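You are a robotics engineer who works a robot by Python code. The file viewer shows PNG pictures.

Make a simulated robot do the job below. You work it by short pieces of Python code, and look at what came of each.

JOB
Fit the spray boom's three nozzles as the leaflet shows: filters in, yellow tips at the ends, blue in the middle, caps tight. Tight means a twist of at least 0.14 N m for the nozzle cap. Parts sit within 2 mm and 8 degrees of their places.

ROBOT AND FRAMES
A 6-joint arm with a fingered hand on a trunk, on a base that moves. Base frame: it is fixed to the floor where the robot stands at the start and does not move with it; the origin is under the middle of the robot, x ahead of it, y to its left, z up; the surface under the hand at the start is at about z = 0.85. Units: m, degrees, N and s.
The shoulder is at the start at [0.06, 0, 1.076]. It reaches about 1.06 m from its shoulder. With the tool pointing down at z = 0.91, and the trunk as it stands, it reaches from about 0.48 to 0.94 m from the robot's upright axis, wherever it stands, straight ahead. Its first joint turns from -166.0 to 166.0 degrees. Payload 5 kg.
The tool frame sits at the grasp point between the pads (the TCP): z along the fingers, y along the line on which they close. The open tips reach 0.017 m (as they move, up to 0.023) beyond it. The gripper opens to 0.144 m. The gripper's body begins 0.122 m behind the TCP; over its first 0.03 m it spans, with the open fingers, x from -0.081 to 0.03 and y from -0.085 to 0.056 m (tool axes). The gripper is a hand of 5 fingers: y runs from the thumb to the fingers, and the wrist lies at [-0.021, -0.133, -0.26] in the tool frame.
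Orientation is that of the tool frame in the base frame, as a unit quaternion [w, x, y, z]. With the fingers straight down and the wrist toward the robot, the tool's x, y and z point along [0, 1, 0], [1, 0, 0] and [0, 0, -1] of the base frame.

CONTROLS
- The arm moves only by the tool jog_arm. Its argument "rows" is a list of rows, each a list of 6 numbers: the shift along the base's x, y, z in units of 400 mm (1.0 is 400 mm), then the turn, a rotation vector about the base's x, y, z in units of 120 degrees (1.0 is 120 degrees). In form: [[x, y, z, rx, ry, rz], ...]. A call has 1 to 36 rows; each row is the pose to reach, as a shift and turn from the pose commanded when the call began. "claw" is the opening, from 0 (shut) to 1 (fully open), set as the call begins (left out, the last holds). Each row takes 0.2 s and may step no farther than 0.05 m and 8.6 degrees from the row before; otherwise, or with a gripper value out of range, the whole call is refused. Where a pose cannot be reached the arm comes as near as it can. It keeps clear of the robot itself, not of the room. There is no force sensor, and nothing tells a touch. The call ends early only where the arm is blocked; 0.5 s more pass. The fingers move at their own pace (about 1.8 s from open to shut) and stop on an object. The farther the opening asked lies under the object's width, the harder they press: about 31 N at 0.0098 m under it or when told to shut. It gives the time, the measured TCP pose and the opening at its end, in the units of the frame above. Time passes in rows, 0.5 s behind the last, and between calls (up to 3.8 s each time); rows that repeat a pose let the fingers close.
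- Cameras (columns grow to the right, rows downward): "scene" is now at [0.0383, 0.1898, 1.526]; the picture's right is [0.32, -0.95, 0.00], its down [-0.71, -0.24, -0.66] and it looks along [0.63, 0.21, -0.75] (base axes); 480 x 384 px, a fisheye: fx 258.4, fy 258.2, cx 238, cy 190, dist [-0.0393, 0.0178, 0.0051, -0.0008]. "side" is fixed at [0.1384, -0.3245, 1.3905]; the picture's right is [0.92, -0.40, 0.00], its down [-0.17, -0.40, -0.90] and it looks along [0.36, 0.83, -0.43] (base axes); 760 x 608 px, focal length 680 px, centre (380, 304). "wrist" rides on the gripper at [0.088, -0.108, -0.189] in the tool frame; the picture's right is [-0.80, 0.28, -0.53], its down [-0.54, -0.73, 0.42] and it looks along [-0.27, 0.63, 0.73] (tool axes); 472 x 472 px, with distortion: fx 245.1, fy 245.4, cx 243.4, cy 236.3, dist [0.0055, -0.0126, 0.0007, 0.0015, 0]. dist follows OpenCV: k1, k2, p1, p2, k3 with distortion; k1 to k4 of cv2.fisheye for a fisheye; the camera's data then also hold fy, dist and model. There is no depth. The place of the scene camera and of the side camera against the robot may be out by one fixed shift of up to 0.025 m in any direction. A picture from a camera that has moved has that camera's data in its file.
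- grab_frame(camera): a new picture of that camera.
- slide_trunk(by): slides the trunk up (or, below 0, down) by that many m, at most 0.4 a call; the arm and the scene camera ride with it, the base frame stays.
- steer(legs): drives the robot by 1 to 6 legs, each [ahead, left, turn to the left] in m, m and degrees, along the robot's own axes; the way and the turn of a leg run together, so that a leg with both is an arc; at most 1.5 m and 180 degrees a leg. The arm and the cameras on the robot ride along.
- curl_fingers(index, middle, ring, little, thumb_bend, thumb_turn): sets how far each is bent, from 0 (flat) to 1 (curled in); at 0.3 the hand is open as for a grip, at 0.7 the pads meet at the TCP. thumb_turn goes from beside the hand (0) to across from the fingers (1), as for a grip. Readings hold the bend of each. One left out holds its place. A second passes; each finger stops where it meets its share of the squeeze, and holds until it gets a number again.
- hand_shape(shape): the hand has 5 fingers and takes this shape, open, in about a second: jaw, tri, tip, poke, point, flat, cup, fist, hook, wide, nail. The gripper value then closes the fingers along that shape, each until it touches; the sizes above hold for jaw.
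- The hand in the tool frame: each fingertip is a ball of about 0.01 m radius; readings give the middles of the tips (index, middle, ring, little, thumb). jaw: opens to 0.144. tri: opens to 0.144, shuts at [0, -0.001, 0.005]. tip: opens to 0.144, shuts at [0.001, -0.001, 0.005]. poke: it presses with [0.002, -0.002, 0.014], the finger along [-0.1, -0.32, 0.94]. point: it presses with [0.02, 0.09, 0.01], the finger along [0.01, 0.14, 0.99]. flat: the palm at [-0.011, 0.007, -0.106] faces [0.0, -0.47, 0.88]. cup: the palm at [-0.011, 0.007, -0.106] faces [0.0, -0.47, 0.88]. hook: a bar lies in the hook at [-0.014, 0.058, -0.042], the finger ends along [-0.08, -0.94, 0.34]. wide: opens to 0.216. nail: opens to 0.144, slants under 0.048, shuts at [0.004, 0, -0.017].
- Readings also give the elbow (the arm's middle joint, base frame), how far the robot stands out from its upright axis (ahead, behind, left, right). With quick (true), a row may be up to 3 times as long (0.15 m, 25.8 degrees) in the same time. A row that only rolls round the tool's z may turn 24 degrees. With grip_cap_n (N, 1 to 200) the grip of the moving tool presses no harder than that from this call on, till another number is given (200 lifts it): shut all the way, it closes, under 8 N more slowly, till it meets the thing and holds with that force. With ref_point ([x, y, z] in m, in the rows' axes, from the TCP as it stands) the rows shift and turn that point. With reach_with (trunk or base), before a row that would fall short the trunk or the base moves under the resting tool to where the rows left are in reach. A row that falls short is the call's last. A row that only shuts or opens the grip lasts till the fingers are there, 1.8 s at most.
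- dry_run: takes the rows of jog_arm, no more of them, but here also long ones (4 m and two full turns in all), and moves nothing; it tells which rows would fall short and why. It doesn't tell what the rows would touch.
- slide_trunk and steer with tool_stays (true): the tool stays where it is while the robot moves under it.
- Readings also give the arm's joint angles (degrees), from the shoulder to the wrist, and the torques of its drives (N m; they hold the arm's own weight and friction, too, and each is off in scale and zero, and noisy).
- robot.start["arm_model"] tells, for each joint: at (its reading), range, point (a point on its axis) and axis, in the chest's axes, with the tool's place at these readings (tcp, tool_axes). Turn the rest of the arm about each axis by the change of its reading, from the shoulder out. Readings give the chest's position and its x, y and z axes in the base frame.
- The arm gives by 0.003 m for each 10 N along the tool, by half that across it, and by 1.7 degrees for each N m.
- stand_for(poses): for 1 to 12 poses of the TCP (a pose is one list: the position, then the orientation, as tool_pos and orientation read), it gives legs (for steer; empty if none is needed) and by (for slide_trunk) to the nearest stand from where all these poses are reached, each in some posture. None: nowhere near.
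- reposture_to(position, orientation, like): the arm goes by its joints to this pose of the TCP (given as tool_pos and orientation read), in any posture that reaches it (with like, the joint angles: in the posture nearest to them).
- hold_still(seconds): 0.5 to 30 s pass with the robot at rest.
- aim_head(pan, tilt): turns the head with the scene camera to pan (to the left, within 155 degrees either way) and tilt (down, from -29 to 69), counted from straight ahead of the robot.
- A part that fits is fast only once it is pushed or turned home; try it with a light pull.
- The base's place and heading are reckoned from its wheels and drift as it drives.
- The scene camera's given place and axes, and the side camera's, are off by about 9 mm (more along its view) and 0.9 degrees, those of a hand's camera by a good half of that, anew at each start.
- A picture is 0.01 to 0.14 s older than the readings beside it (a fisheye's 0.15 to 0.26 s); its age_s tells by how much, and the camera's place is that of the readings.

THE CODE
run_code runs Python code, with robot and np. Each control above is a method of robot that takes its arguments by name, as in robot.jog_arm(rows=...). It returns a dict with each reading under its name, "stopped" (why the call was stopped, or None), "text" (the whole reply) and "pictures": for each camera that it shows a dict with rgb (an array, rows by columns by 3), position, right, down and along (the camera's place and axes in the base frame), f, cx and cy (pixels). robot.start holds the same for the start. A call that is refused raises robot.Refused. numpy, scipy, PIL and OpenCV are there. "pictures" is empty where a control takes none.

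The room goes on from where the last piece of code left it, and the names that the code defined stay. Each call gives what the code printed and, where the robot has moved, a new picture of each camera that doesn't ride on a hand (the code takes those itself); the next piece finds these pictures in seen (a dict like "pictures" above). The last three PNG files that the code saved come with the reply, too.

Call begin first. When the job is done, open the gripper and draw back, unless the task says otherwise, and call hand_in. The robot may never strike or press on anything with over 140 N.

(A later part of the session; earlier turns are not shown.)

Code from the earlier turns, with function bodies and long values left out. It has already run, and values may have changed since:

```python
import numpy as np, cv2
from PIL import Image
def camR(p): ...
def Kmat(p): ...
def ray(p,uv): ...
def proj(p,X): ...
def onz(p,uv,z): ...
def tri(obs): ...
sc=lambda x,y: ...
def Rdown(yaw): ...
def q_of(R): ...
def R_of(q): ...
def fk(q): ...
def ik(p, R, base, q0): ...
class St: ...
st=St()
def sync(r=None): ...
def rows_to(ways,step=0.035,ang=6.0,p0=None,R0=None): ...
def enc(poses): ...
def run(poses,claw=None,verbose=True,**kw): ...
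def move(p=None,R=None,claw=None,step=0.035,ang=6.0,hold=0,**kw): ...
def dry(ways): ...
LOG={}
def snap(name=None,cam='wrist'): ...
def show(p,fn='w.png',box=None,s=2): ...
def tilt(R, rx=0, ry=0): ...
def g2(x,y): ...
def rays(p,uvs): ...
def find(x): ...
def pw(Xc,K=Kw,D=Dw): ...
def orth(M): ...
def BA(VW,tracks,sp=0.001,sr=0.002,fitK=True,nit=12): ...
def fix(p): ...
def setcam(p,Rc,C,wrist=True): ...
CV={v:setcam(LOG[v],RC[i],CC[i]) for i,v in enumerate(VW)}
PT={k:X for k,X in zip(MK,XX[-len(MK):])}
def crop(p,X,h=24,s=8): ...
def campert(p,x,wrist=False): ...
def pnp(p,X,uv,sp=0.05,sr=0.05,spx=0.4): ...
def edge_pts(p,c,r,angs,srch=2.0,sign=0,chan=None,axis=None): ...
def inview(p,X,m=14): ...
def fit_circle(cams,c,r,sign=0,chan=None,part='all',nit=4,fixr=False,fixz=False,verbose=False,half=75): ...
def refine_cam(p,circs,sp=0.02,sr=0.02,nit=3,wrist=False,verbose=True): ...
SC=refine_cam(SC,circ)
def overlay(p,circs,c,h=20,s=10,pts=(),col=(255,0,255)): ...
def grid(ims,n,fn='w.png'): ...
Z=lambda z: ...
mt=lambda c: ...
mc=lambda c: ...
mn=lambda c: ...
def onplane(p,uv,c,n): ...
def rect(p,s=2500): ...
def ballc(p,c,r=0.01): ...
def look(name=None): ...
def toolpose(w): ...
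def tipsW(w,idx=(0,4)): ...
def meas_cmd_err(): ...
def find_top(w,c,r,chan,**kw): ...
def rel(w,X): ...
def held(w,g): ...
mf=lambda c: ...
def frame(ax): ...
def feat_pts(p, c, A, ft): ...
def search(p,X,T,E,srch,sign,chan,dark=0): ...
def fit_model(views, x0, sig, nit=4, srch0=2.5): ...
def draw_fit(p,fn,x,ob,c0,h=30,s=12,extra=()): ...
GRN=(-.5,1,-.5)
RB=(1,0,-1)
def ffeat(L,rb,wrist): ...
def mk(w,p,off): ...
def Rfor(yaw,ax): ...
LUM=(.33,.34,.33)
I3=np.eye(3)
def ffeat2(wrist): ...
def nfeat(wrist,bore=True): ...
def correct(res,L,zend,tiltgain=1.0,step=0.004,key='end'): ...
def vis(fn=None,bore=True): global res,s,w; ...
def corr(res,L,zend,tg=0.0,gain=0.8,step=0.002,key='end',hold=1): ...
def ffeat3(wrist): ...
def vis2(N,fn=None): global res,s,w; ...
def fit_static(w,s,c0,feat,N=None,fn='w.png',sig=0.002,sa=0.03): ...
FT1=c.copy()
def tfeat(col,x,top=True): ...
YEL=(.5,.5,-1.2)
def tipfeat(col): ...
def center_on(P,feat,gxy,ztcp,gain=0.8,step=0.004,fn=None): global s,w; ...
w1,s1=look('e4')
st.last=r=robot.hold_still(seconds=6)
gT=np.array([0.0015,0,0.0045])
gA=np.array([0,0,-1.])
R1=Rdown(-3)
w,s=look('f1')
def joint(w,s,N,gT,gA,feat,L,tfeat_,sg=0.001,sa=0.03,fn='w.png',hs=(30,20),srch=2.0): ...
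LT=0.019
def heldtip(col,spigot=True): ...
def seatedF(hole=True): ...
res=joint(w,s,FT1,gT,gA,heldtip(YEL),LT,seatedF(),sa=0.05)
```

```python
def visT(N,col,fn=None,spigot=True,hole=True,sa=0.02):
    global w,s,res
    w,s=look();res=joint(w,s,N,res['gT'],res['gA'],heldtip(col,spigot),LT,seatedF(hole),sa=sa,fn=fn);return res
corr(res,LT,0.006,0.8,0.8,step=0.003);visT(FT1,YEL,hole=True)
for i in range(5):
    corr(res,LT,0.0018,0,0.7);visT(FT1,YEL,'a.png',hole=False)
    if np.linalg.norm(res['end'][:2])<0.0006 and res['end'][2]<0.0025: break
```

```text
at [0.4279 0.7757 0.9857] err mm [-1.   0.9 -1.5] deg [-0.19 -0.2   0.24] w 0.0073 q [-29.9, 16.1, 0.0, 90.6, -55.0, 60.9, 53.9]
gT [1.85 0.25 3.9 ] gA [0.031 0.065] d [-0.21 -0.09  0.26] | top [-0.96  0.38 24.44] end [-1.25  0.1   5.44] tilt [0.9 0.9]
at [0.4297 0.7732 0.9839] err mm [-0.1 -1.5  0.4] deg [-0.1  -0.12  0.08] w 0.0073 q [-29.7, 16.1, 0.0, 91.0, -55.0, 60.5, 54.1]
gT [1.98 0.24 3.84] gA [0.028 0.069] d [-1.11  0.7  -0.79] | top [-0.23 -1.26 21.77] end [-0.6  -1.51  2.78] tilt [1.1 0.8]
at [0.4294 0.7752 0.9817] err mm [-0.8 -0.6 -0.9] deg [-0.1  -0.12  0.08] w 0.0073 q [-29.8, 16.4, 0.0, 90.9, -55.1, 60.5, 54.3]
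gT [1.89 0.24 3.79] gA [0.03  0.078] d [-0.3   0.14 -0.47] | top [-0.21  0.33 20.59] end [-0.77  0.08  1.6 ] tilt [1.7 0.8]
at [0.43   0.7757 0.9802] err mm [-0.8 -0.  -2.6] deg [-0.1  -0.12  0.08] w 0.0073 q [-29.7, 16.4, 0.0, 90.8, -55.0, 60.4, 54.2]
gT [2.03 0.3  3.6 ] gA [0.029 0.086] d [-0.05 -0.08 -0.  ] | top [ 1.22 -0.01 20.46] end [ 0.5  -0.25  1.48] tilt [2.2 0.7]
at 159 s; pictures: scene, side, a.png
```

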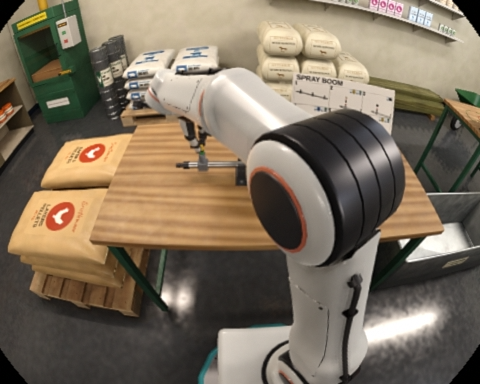

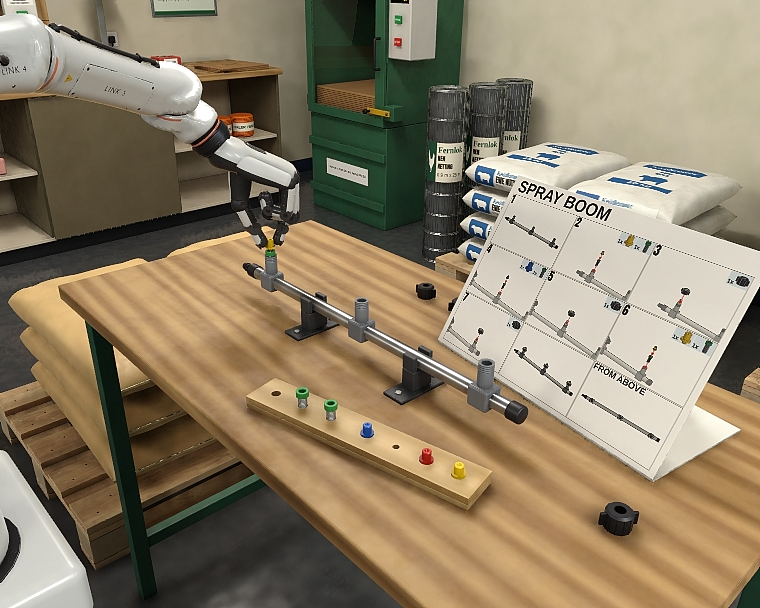

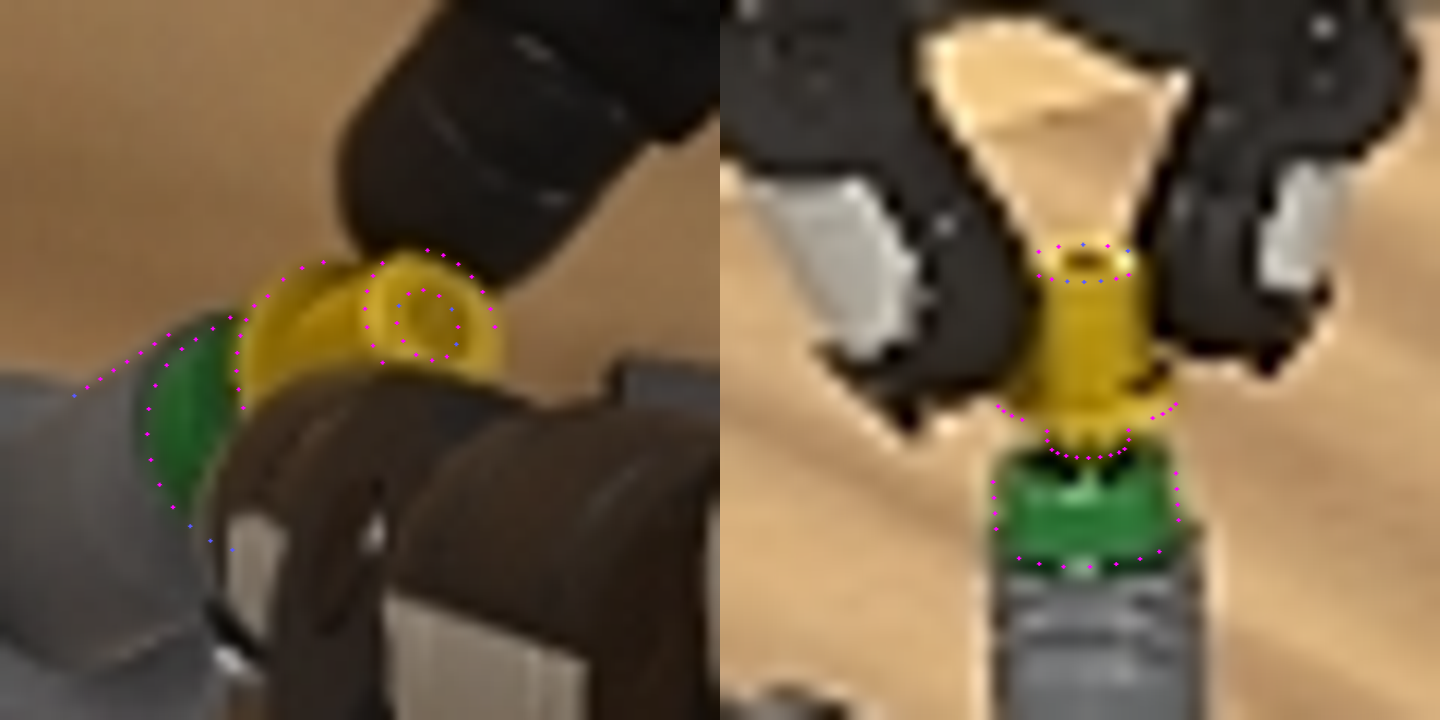

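```python
corr(res,LT,-0.002,0,0.4,step=0.0015);visT(FT1,YEL,'a.png',spigot=False,hole=False,sa=0.01)
if abs(res['gT'][2]-0.0037)<0.0012:
    corr(res,LT,-0.0045,0,0.4,step=0.0015);visT(FT1,YEL,'w.png',spigot=False,hole=False,sa=0.01)
print(st.last['fingertips'][0],st.last['fingertips'][4])
```

```text
at [0.4308 0.7753 0.9782] err mm [ 0.2 -0.5 -1.1] deg [-0.19 -0.04  0.32] w 0.0073 q [-29.8, 16.7, 0.0, 91.0, -55.2, 60.1, 54.8]
gT [1.91 0.27 4.23] gA [0.03 0.09] d [-0.52  0.25 -1.13] | top [ 0.9   0.87 16.23] end [ 0.1   0.6  -2.75] tilt [2.4 0.8]
at [0.4307 0.7756 0.9767] err mm [ 0.2  0.  -0.8] deg [-0.11 -0.12  0.32] w 0.0073 q [-29.7, 16.7, 0.0, 91.1, -55.1, 59.8, 54.9]
gT [2.03 0.3  4.01] gA [0.03  0.093] d [-0.63 -0.58 -0.1 ] | top [ 1.17  0.76 15.03] end [ 0.33  0.51 -3.95] tilt [2.5 0.8]
[0.0014, 0.0135, 0.0062] [0.0009, -0.0156, 0.0036]
at 161 s; pictures: scene, side, a.png, w.png
```

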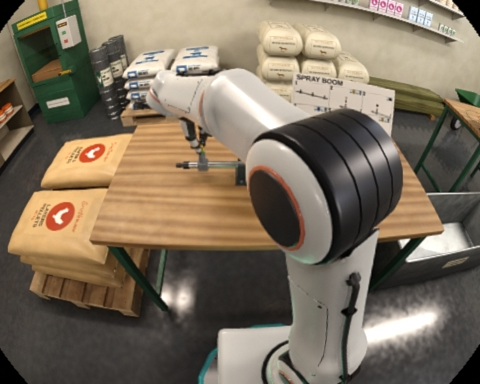

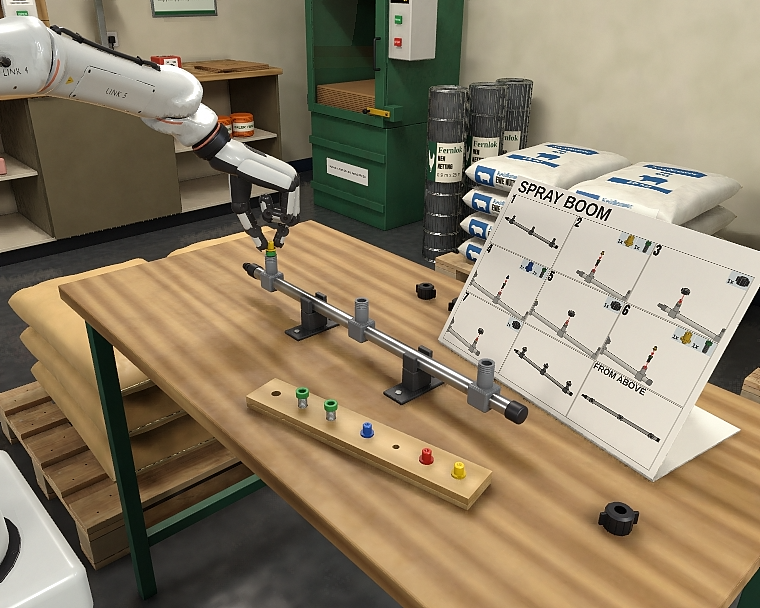

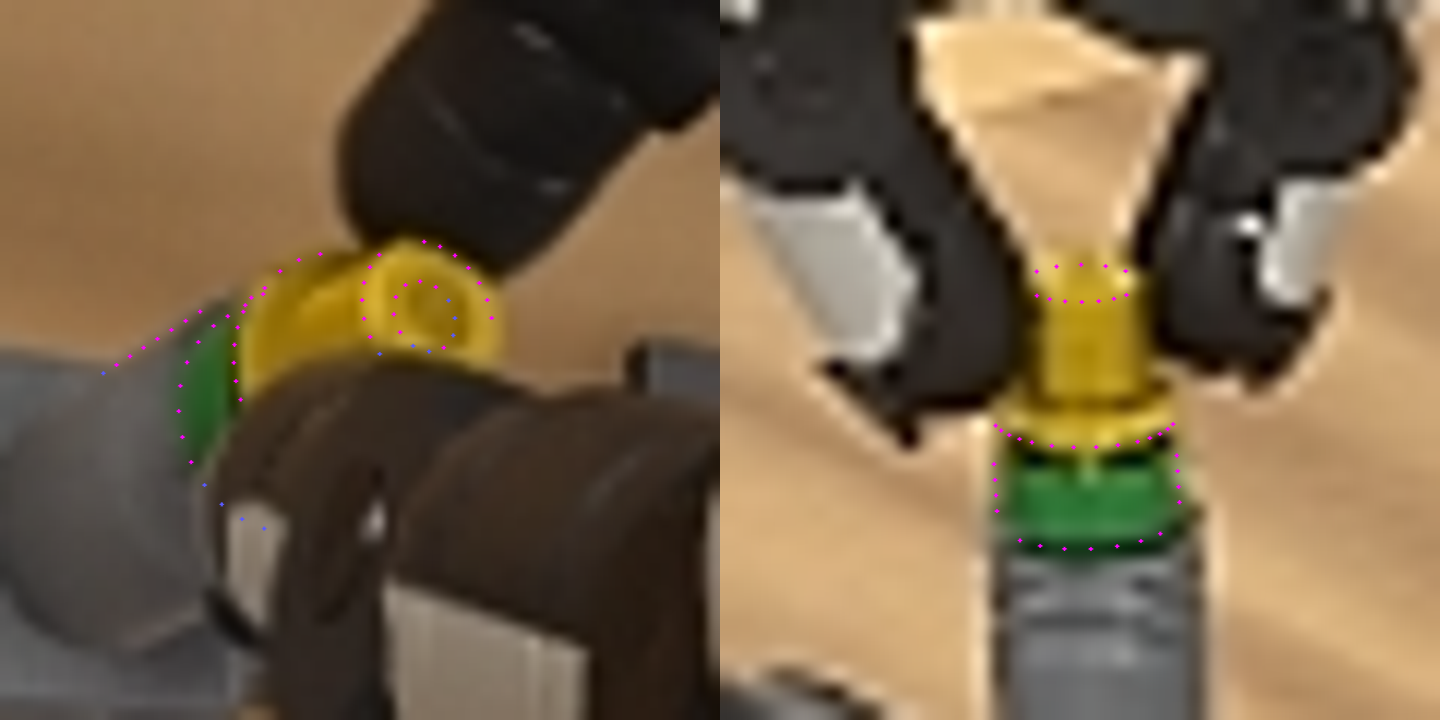

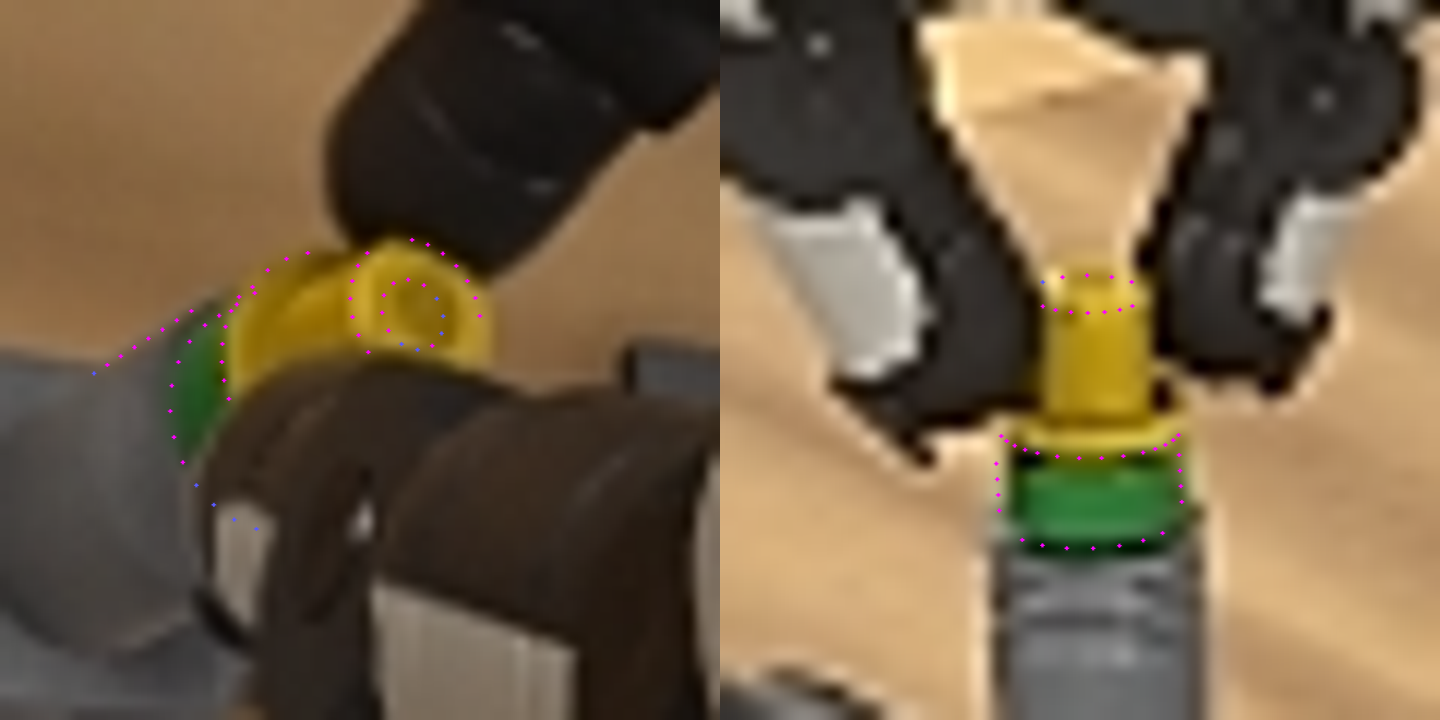

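```python
move(st.p+np.array([-0.0005,-0.0003,-0.0008]),hold=1)
move(claw=0.2,hold=3)
move(st.p+Z(0.035),step=0.007,hold=2)
w,s=look('g1')
c,a,d=fit_static(w,s,FT1+Z(.014),tipfeat(YEL),PT['N1'],sa=0.03,sig=0.001);print((c-PT['N1'])*1000,np.degrees(a),d*1000)
```

```text
at [0.4307 0.7756 0.9766] err mm [ 0.7  0.3 -0.1] deg [-0.19 -0.2   0.16] w 0.0073 q [-29.7, 16.7, 0.0, 91.1, -55.1, 59.8, 54.9]
at [0.4306 0.7757 0.9764] err mm [ 0.6  0.4 -0.3] deg [-0.19 -0.2   0.16] w 0.0274 q [-29.7, 16.8, 0.0, 91.1, -55.2, 59.8, 54.9]
at [0.4302 0.7764 1.0101] err mm [ 0.2  1.1 -1.6] deg [-0.19 -0.2   0.16] w 0.0274 q [-29.8, 15.7, 0.0, 87.8, -54.5, 64.0, 50.3]
[ 0.5346 -0.1647 22.6412] [-1.3851  0.9931] [-0.1679 -0.4622  0.054 ]
at 165 s; pictures: scene, side, w.png
```

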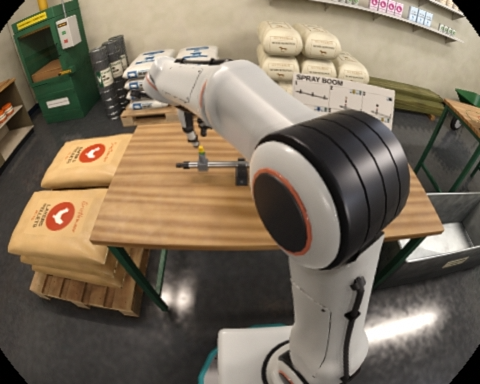

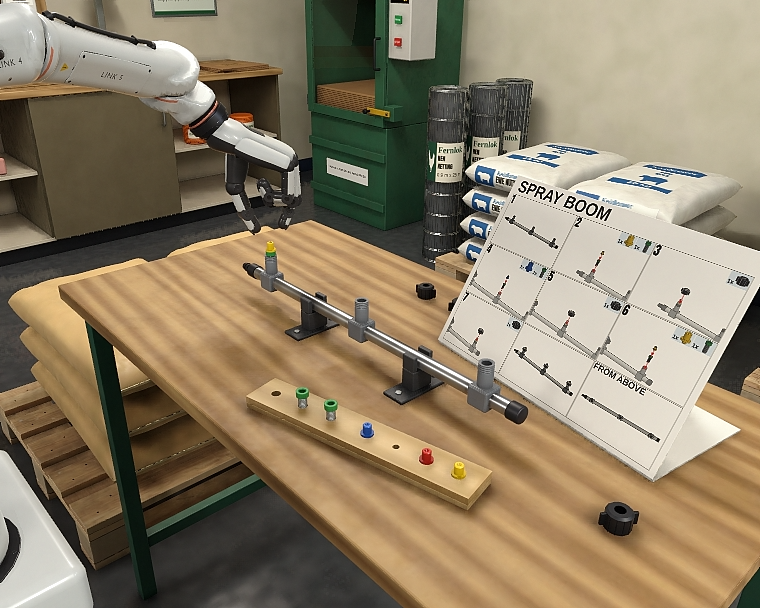

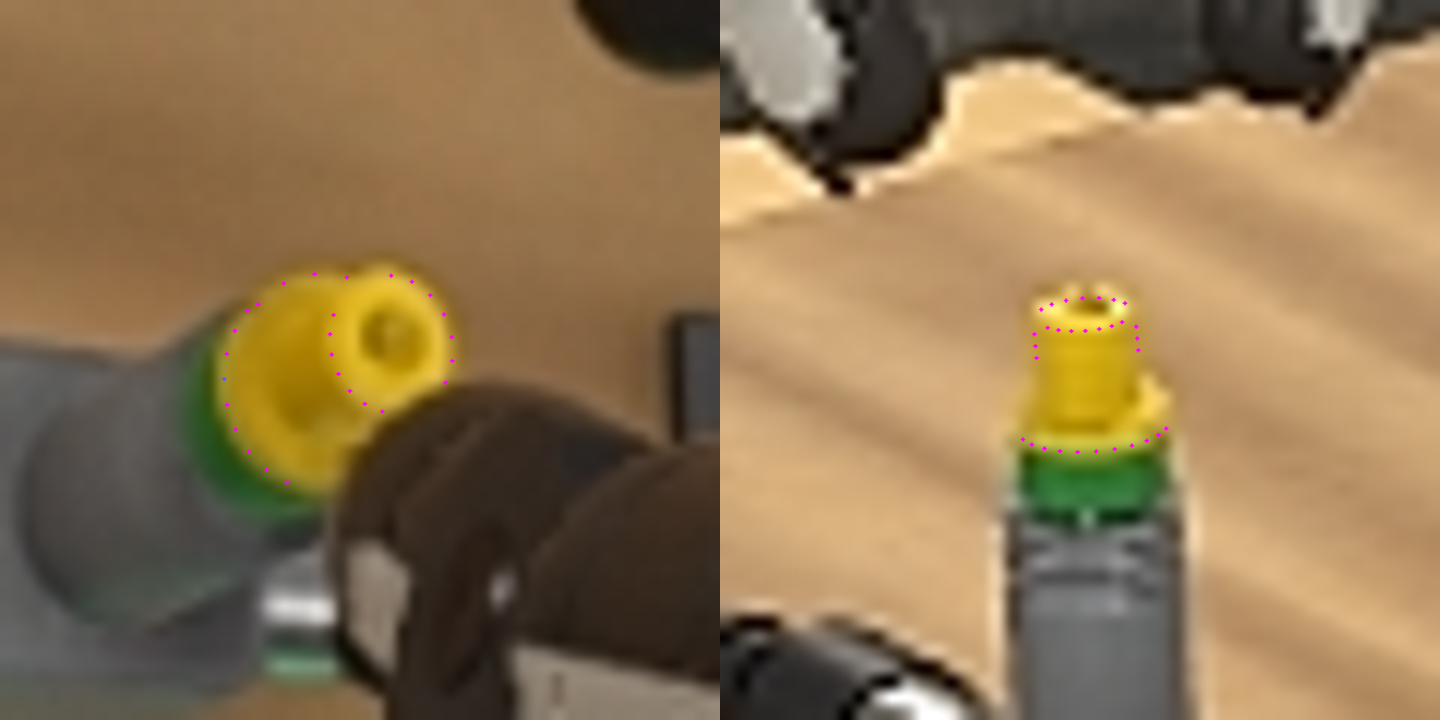

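```python
TT1=c.copy()
def topview(p,c,z,half=0.03,res_=1e-4*1.5):
    a=np.arange(-half,half,res_);Xg,Yg=np.meshgrid(a,-a)
    X=np.stack([c[0]+Xg,c[1]+Yg,0*Xg+z],-1);uv=proj(p,X.reshape(-1,3)).reshape(Xg.shape+(2,)).astype(np.float32)
    im=cv2.remap(p['rgb'],uv[...,0],uv[...,1],cv2.INTER_CUBIC);im=(255*(im/255.)**0.6).astype(np.uint8);n=len(a)//2
    for r in (.016,.022): cv2.circle(im,(n,n),int(r/res_),(255,0,255),1)
    for an in range(0,360,30): cv2.line(im,(int(n+.024/res_*np.cos(np.radians(an))),int(n-.024/res_*np.sin(np.radians(an)))),(int(n+.028/res_*np.cos(np.radians(an))),int(n-.028/res_*np.sin(np.radians(an)))),(0,255,255),1)
    return im
grid([topview(CV[v],PT[k],0.8675) for k,v in (('C1','l1'),('C1','v6'),('C1','v1'),('C2','v7'),('C2','l1'),('C2','v9'))]+[topview(SC,PT['C3'],0.8675),topview(CV['v2'],PT['C3'],0.8675),topview(fix(LOG['l3']),PT['C3'],0.8675)],3)
def cfeat_all(x):
    R,h,rt,ht=x
    return [('c',0,.0064,0,340,18,1,LUM),('c',-h,R,125,235,12,1,LUM),('c',-ht,R,-25,25,4,1,LUM)]
cams=[CV[v] for v in ('l1','v1','v7','v9','v6')]
V=[(p,lambda x:(x[:3],I3,cfeat_all(x[3:]))) for p in cams]
x,sd,ob=fit_model(V,np.r_[PT['C2'],.016,.021,.014,.002],[.001]*3+[.001]*4);print(x*1000)
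```

```text
[736.5748 618.8745 871.8029  15.6976  23.1382  14.       2.4483]
at 165 s; pictures: w.png
```

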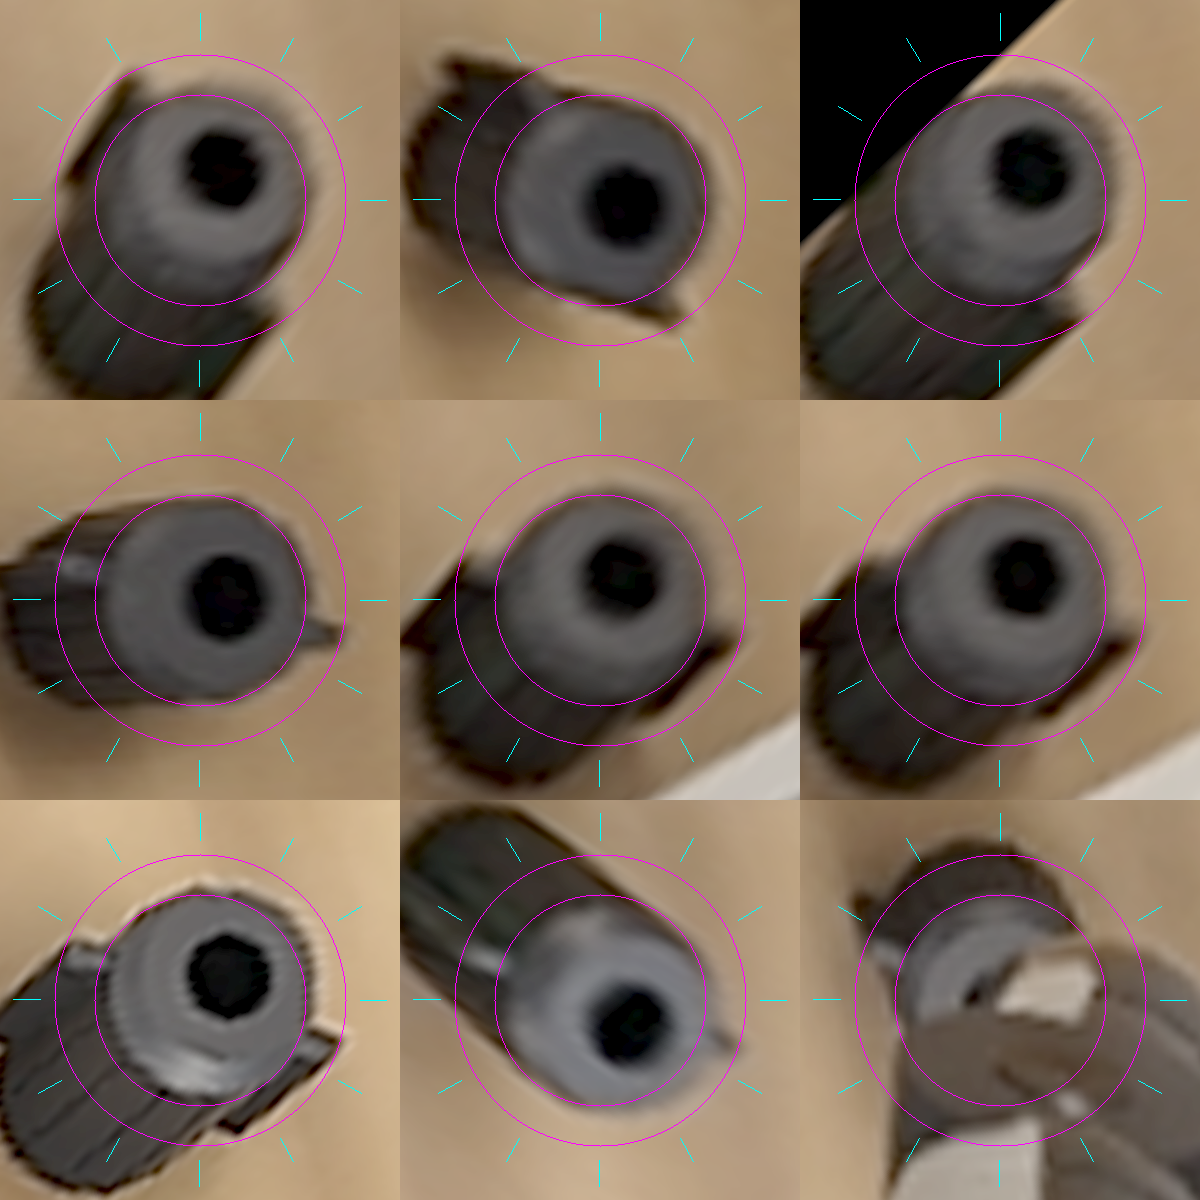

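```python
move(st.p*[1,1,0]+Z(1.04),step=0.02,verbose=False)
st.last=robot.hand_shape(shape='tri')
move(claw=0.4,hold=1,verbose=False)
print(dry([(PT['C1']*[1,1,0]+Z(1.04),Rdown(32)),(PT['C1']*[1,1,0]+Z(0.868),Rdown(32))]))
move(PT['C1']*[1,1,0]+Z(1.04),Rdown(32))
move(PT['C1']+Z(0.04),step=0.025,hold=2);print(st.last['fingertips'],st.last['chest position'])
def capfeat(wrist):
    return [('c',0,.0064,0,340,18,1,LUM),('c',-.022,.0157,150,210,6,1,LUM)]
w,s=look('h1');c,a,d=fit_static(w,s,PT['C1'],capfeat,sa=0.003,sig=0.001);print((c-PT['C1'])*1000,d*1000,rel(w,c-d)*1000)
```

```text
would fall short: row 3, 4 (row 3: the arm is stretched; short by 0.032 m and 4.0 degrees; another posture of the arm reaches the last pose; with reach_with the robot looks for a place from which the rows are in reach)
fingertips at the last pose, as now bent (base frame): [[0.735, 0.732, 0.861], [0.748, 0.712, 0.862], [0.719, 0.667, 0.946], [0.726, 0.651, 0.955], [0.675, 0.681, 0.863]]
!! STOP None [-0.028   0.0073 -0.0035] [ 0.2561 -0.0109 -3.3378]
clock: 171.4
tool_pos: [0.6811, 0.7092, 1.0365]
orientation: [-0.001, 0.51, 0.86, 0.002]
grip_width: 0.0576
shape: tri
bend: [0.54, 0.54, 0.95, 0.96, 0.54, 1.0]
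fingertips: [[0.0118, 0.0377, 0.0063], [-0.0133, 0.0389, 0.0053], [-0.035, -0.0105, -0.0792], [-0.0519, -0.0118, -0.088], [0.0001, -0.0403, 0.0044]]
joint angles: [-4.1, 59.0, 0.0, 13.8, -19.9, 83.1, -29.7]
joint torques: [-0.48, -36.58, 0.45, -14.58, 0.15, -1.62, 0.06]
elbow: [0.2223, 0.4763, 1.1394]
out of reach, approached as far as the arm can: row 9 (row 9: the arm is stretched; short by 0.028 m and 3.0 degrees)
joints allow a tur
Traceback (most recent call last):
  File "code47", line 6, in <module>
    move(PT['C1']*[1,1,0]+Z(1.04),Rdown(32))
    ~~~~^^^^^^^^^^^^^^^^^^^^^^^^^^^^^^^^^^^^
  File "code8", line 41, in move
    return run(ps,claw,**kw)
  File "code8", line 35, in run
    print('!! STOP',r['stopped'],ep,er); print(r['text'][:600]); sync(r); raise RuntimeError('stopped')
                                                                          ^^^^^^^^^^^^^^^^^^^^^^^^^^^^^
RuntimeError: stopped
at 171 s; pictures: scene, side
```

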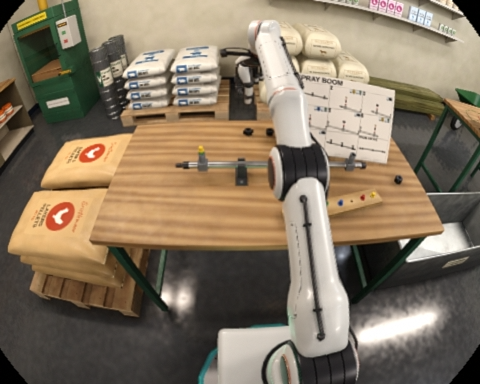

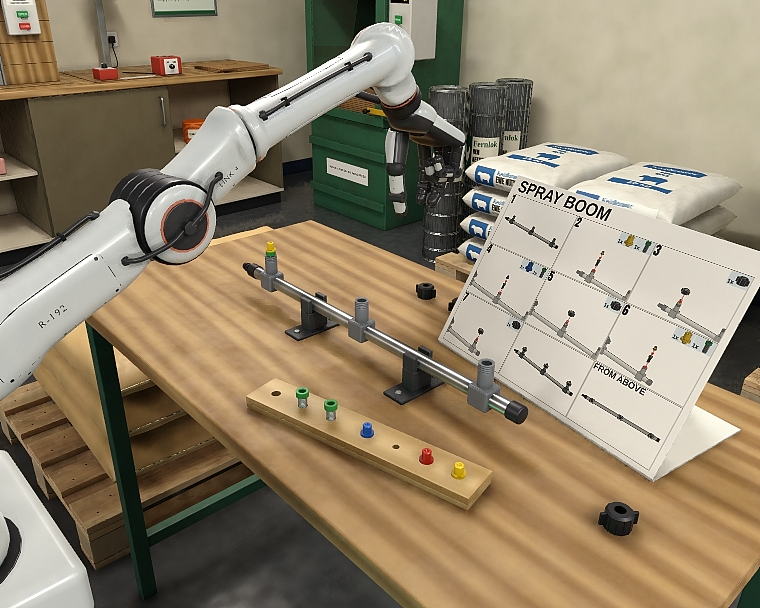

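```python
move([0.655,0.68,0.99],Rdown(32),step=0.02,hold=1)
def trunk(by):
    r=robot.slide_trunk(by=by,tool_stays=True);st.last=r;print('trunk',r['stopped'],r['chest position'],(np.array(r['tool_pos'])-st.p)*1000)
    sync(r);move(st.p,st.R,hold=1)
trunk(0.06)
print(dry([(PT['C1']*[1,1,0]+Z(0.93),Rdown(32)),(PT['C1']*[1,1,0]+Z(0.868),Rdown(32))]))
```

```text
at [0.6567 0.6797 0.9935] err mm [ 1.7 -0.3  3.5] deg [ 0.25 -0.27  0.  ] w 0.0579 q [-2.1, 40.8, 0.0, 51.5, -7.2, 59.8, -30.6]
trunk None [-0.1326, 0.3327, 1.0498] [ 1.9 -0.1  2.5]
at [0.657  0.6795 0.9926] err mm [ 0.1 -0.4  0.1] deg [0. 0. 0.] w 0.0579 q [-2.1, 41.2, 0.0, 59.1, -3.3, 50.5, -29.5]
every row is in reach
fingertips at the last pose, as now bent (base frame): [[0.735, 0.733, 0.863], [0.749, 0.712, 0.864], [0.719, 0.668, 0.948], [0.726, 0.652, 0.957], [0.675, 0.681, 0.865]]
at 175 s; pictures: scene, side
```

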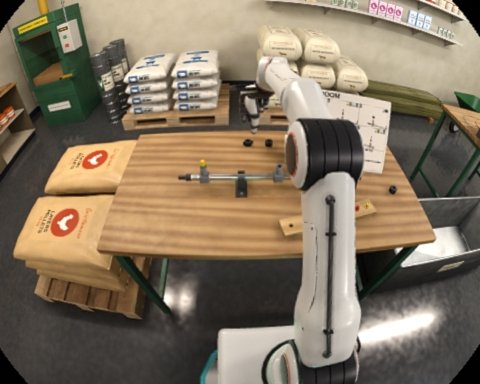

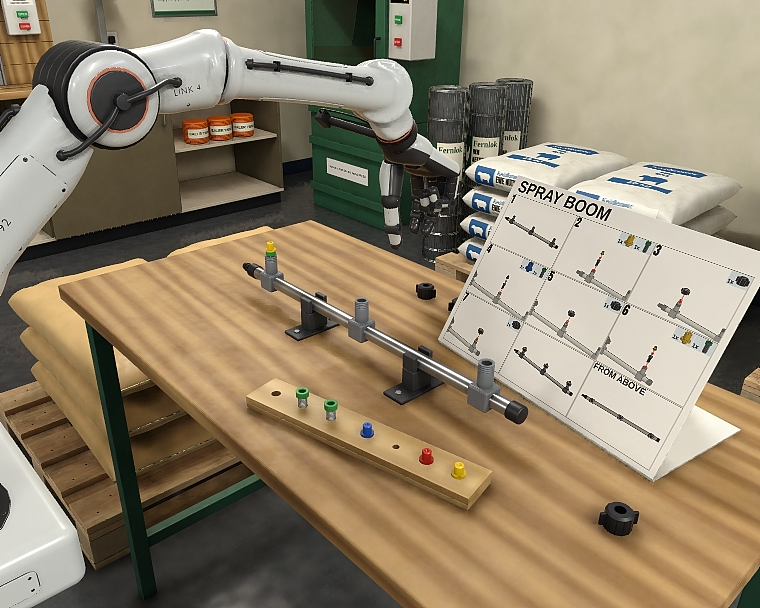

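```python
def capfeat(wrist):
    return [('c',0,.0064,0,340,18,1,LUM),('c',-.022,.0157,150,210,6,1,LUM)]
move(PT['C1']+Z(0.05),Rdown(32),step=0.025,hold=1)
move(PT['C1']+Z(0.03),step=0.015,hold=1)
GC=(-0.0003,0.0019)
center_on(PT['C1'],capfeat,GC,0.882,fn='a.png',step=0.008)
center_on(PT['C1'],capfeat,GC,0.8715,step=0.003)
center_on(PT['C1'],capfeat,GC,None)
grid([overlay(p,[],PT['C1']-Z(.005),h,720//(2*h)) for p,h in ((w,60),(s,36))],2)
```

```text
at [0.7093 0.7025 0.9219] err mm [ 0.2  0.6 -0.3] deg [-0.38 -0.45  0.  ] w 0.0579 q [-2.5, 57.2, 0.0, 41.4, -5.1, 52.4, -29.1]
at [0.7096 0.7022 0.9017] err mm [ 0.5  0.3 -0.5] deg [-0.38 -0.45  0.  ] w 0.0579 q [-2.5, 57.8, 0.0, 43.1, -3.9, 49.6, -28.8]
rel [ 0.07 -1.79 29.93] tcp z 0.9022 [0.0118, 0.0377, 0.0063] [0.0001, -0.0403, 0.0044]
at [0.7062 0.7016 0.8821] err mm [-0.2  1.1  0.1] deg [-0.38 -0.45  0.  ] w 0.0579 q [-2.4, 57.4, 0.0, 46.7, -2.3, 46.0, -28.6]
rel [-1.16  2.61 10.02] tcp z 0.8821 [0.0118, 0.0377, 0.0063] [0.0001, -0.0403, 0.0044]
at [0.7076 0.7001 0.8726] err mm [ 0.3 -0.2  1.2] deg [-0.38 -0.45  0.  ] w 0.0579 q [-2.4, 58.2, 0.0, 46.7, -1.8, 45.1, -28.6]
rel [0.68 1.65 0.31] tcp z 0.8725 [0.0118, 0.0377, 0.0063] [0.0001, -0.0403, 0.0044]
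at 179 s; pictures: scene, side, a.png, w.png
```

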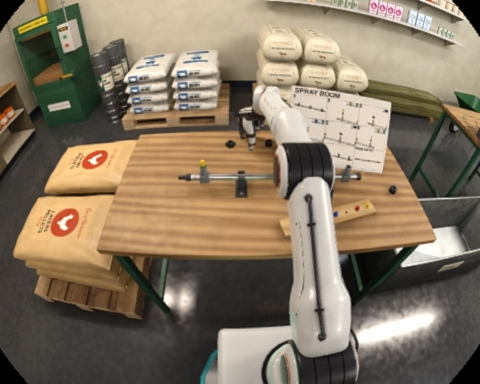

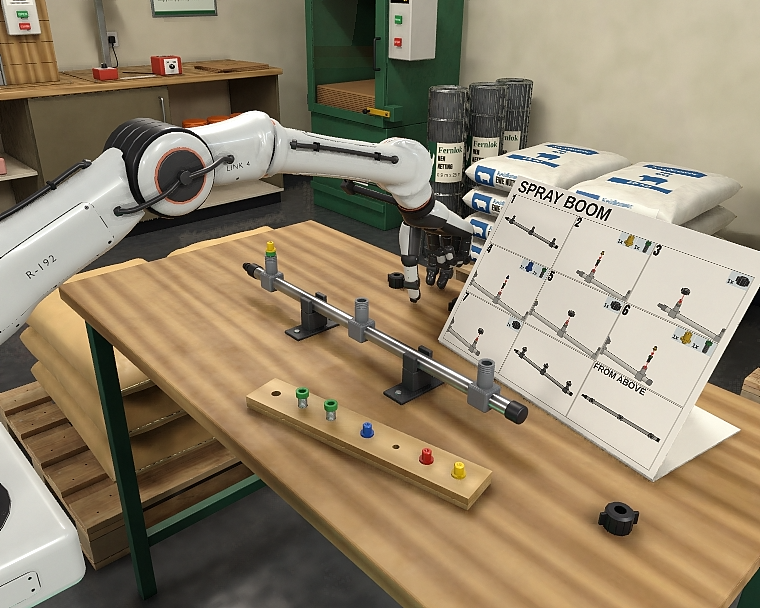

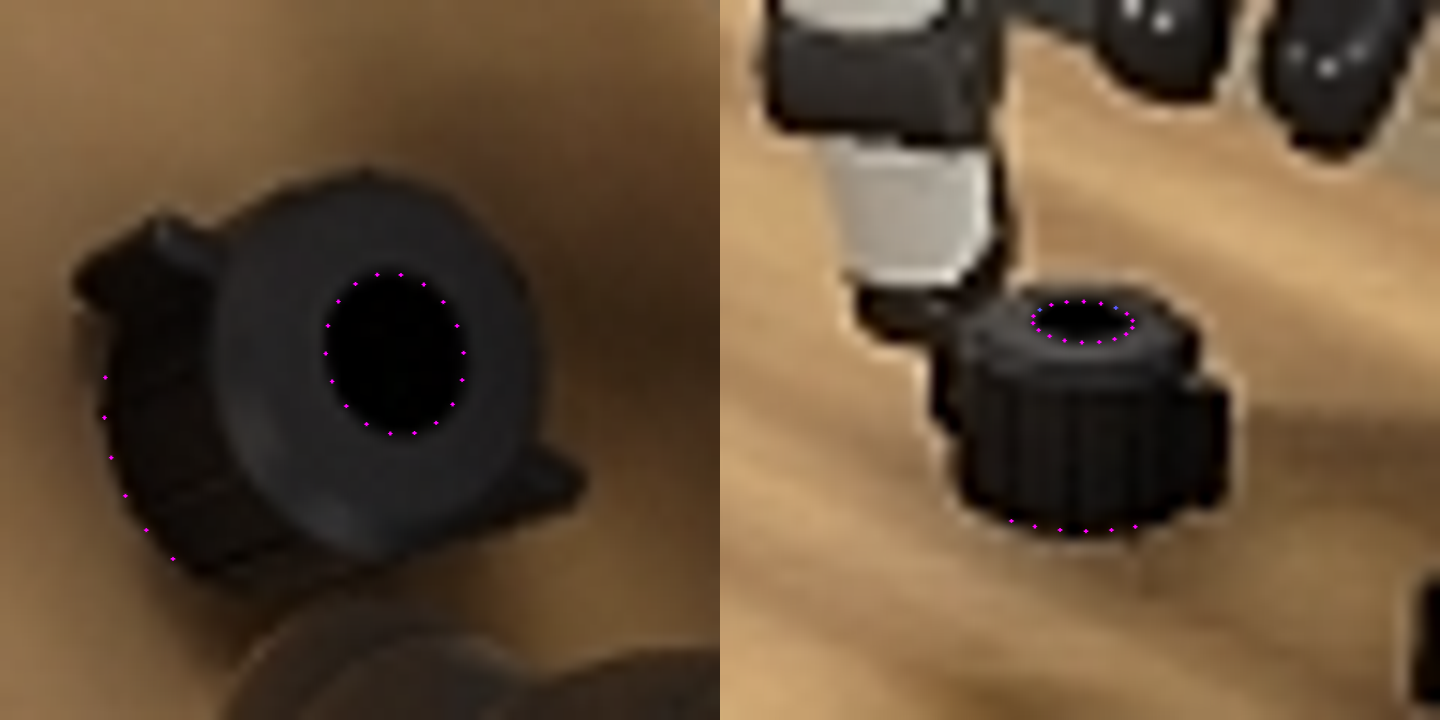

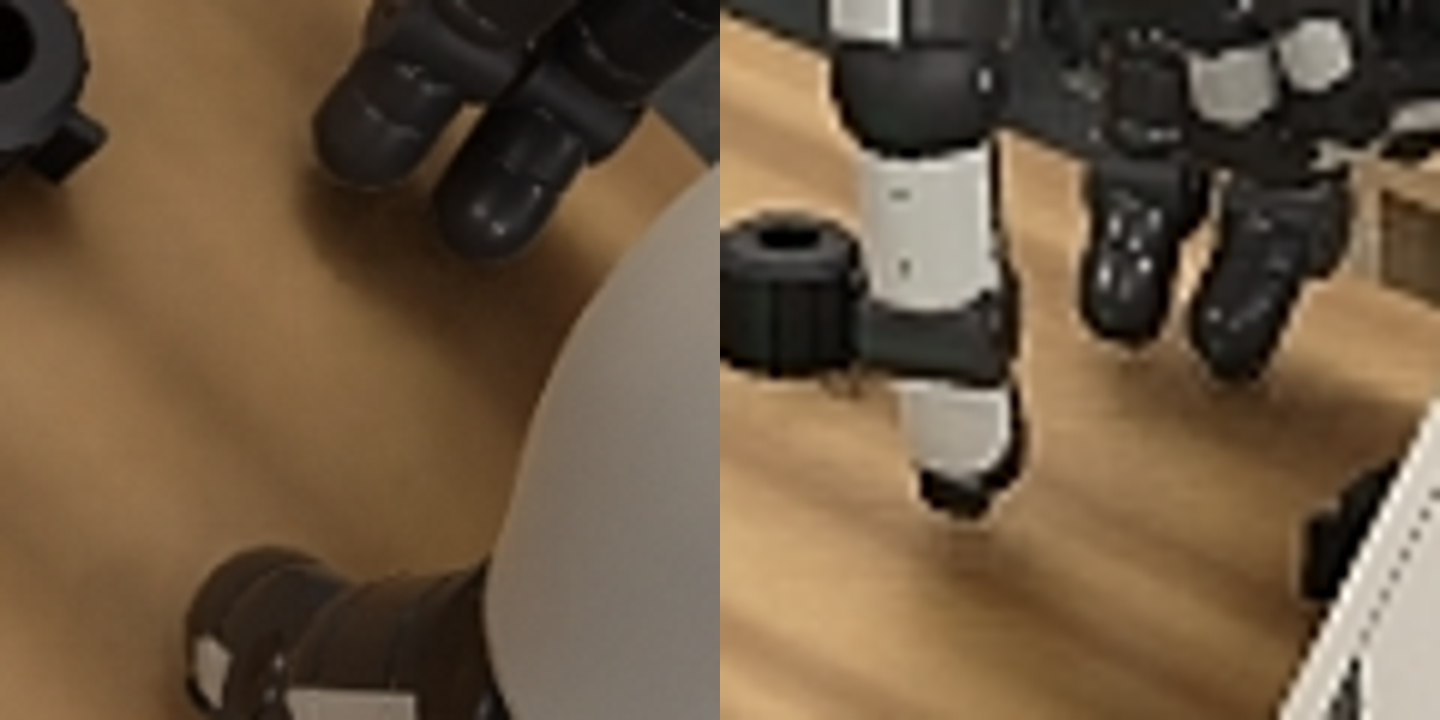

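```python
w0,s0=w,s
move(st.p+Z(0.06),step=0.015,hold=2)
w,s=look('h2')
c=onz(SC,(395.5,275.3),0.872);print(c,(c-PT['C1'])*1000)
c,a,d=fit_static(w,s,c,capfeat,sa=0.003,sig=0.003,fn='a.png');print(c,d*1000)
print(c-PT['C1'])
show(w,'w.png',s=2)
Image.fromarray(np.hstack([topview(w,c,0.8675),topview(s,c,0.8675),topview(w0,c,0.8675)])).save('s.png')
```

```text
at [0.7096 0.6994 0.9308] err mm [ 2.3 -0.9 -0.6] deg [-0.38 -0.45  0.  ] w 0.0579 q [-2.3, 56.7, 0.0, 40.9, -5.5, 53.5, -29.4]
[0.6757 0.7663 0.872 ] [-33.3279  64.4529  -0.1738]
[0.6785 0.7682 0.8728] [-0.1208 -0.2343 -0.3228]
[-0.0306  0.0663  0.0006]
at 181 s; pictures: scene, side, a.png, w.png, s.png
```

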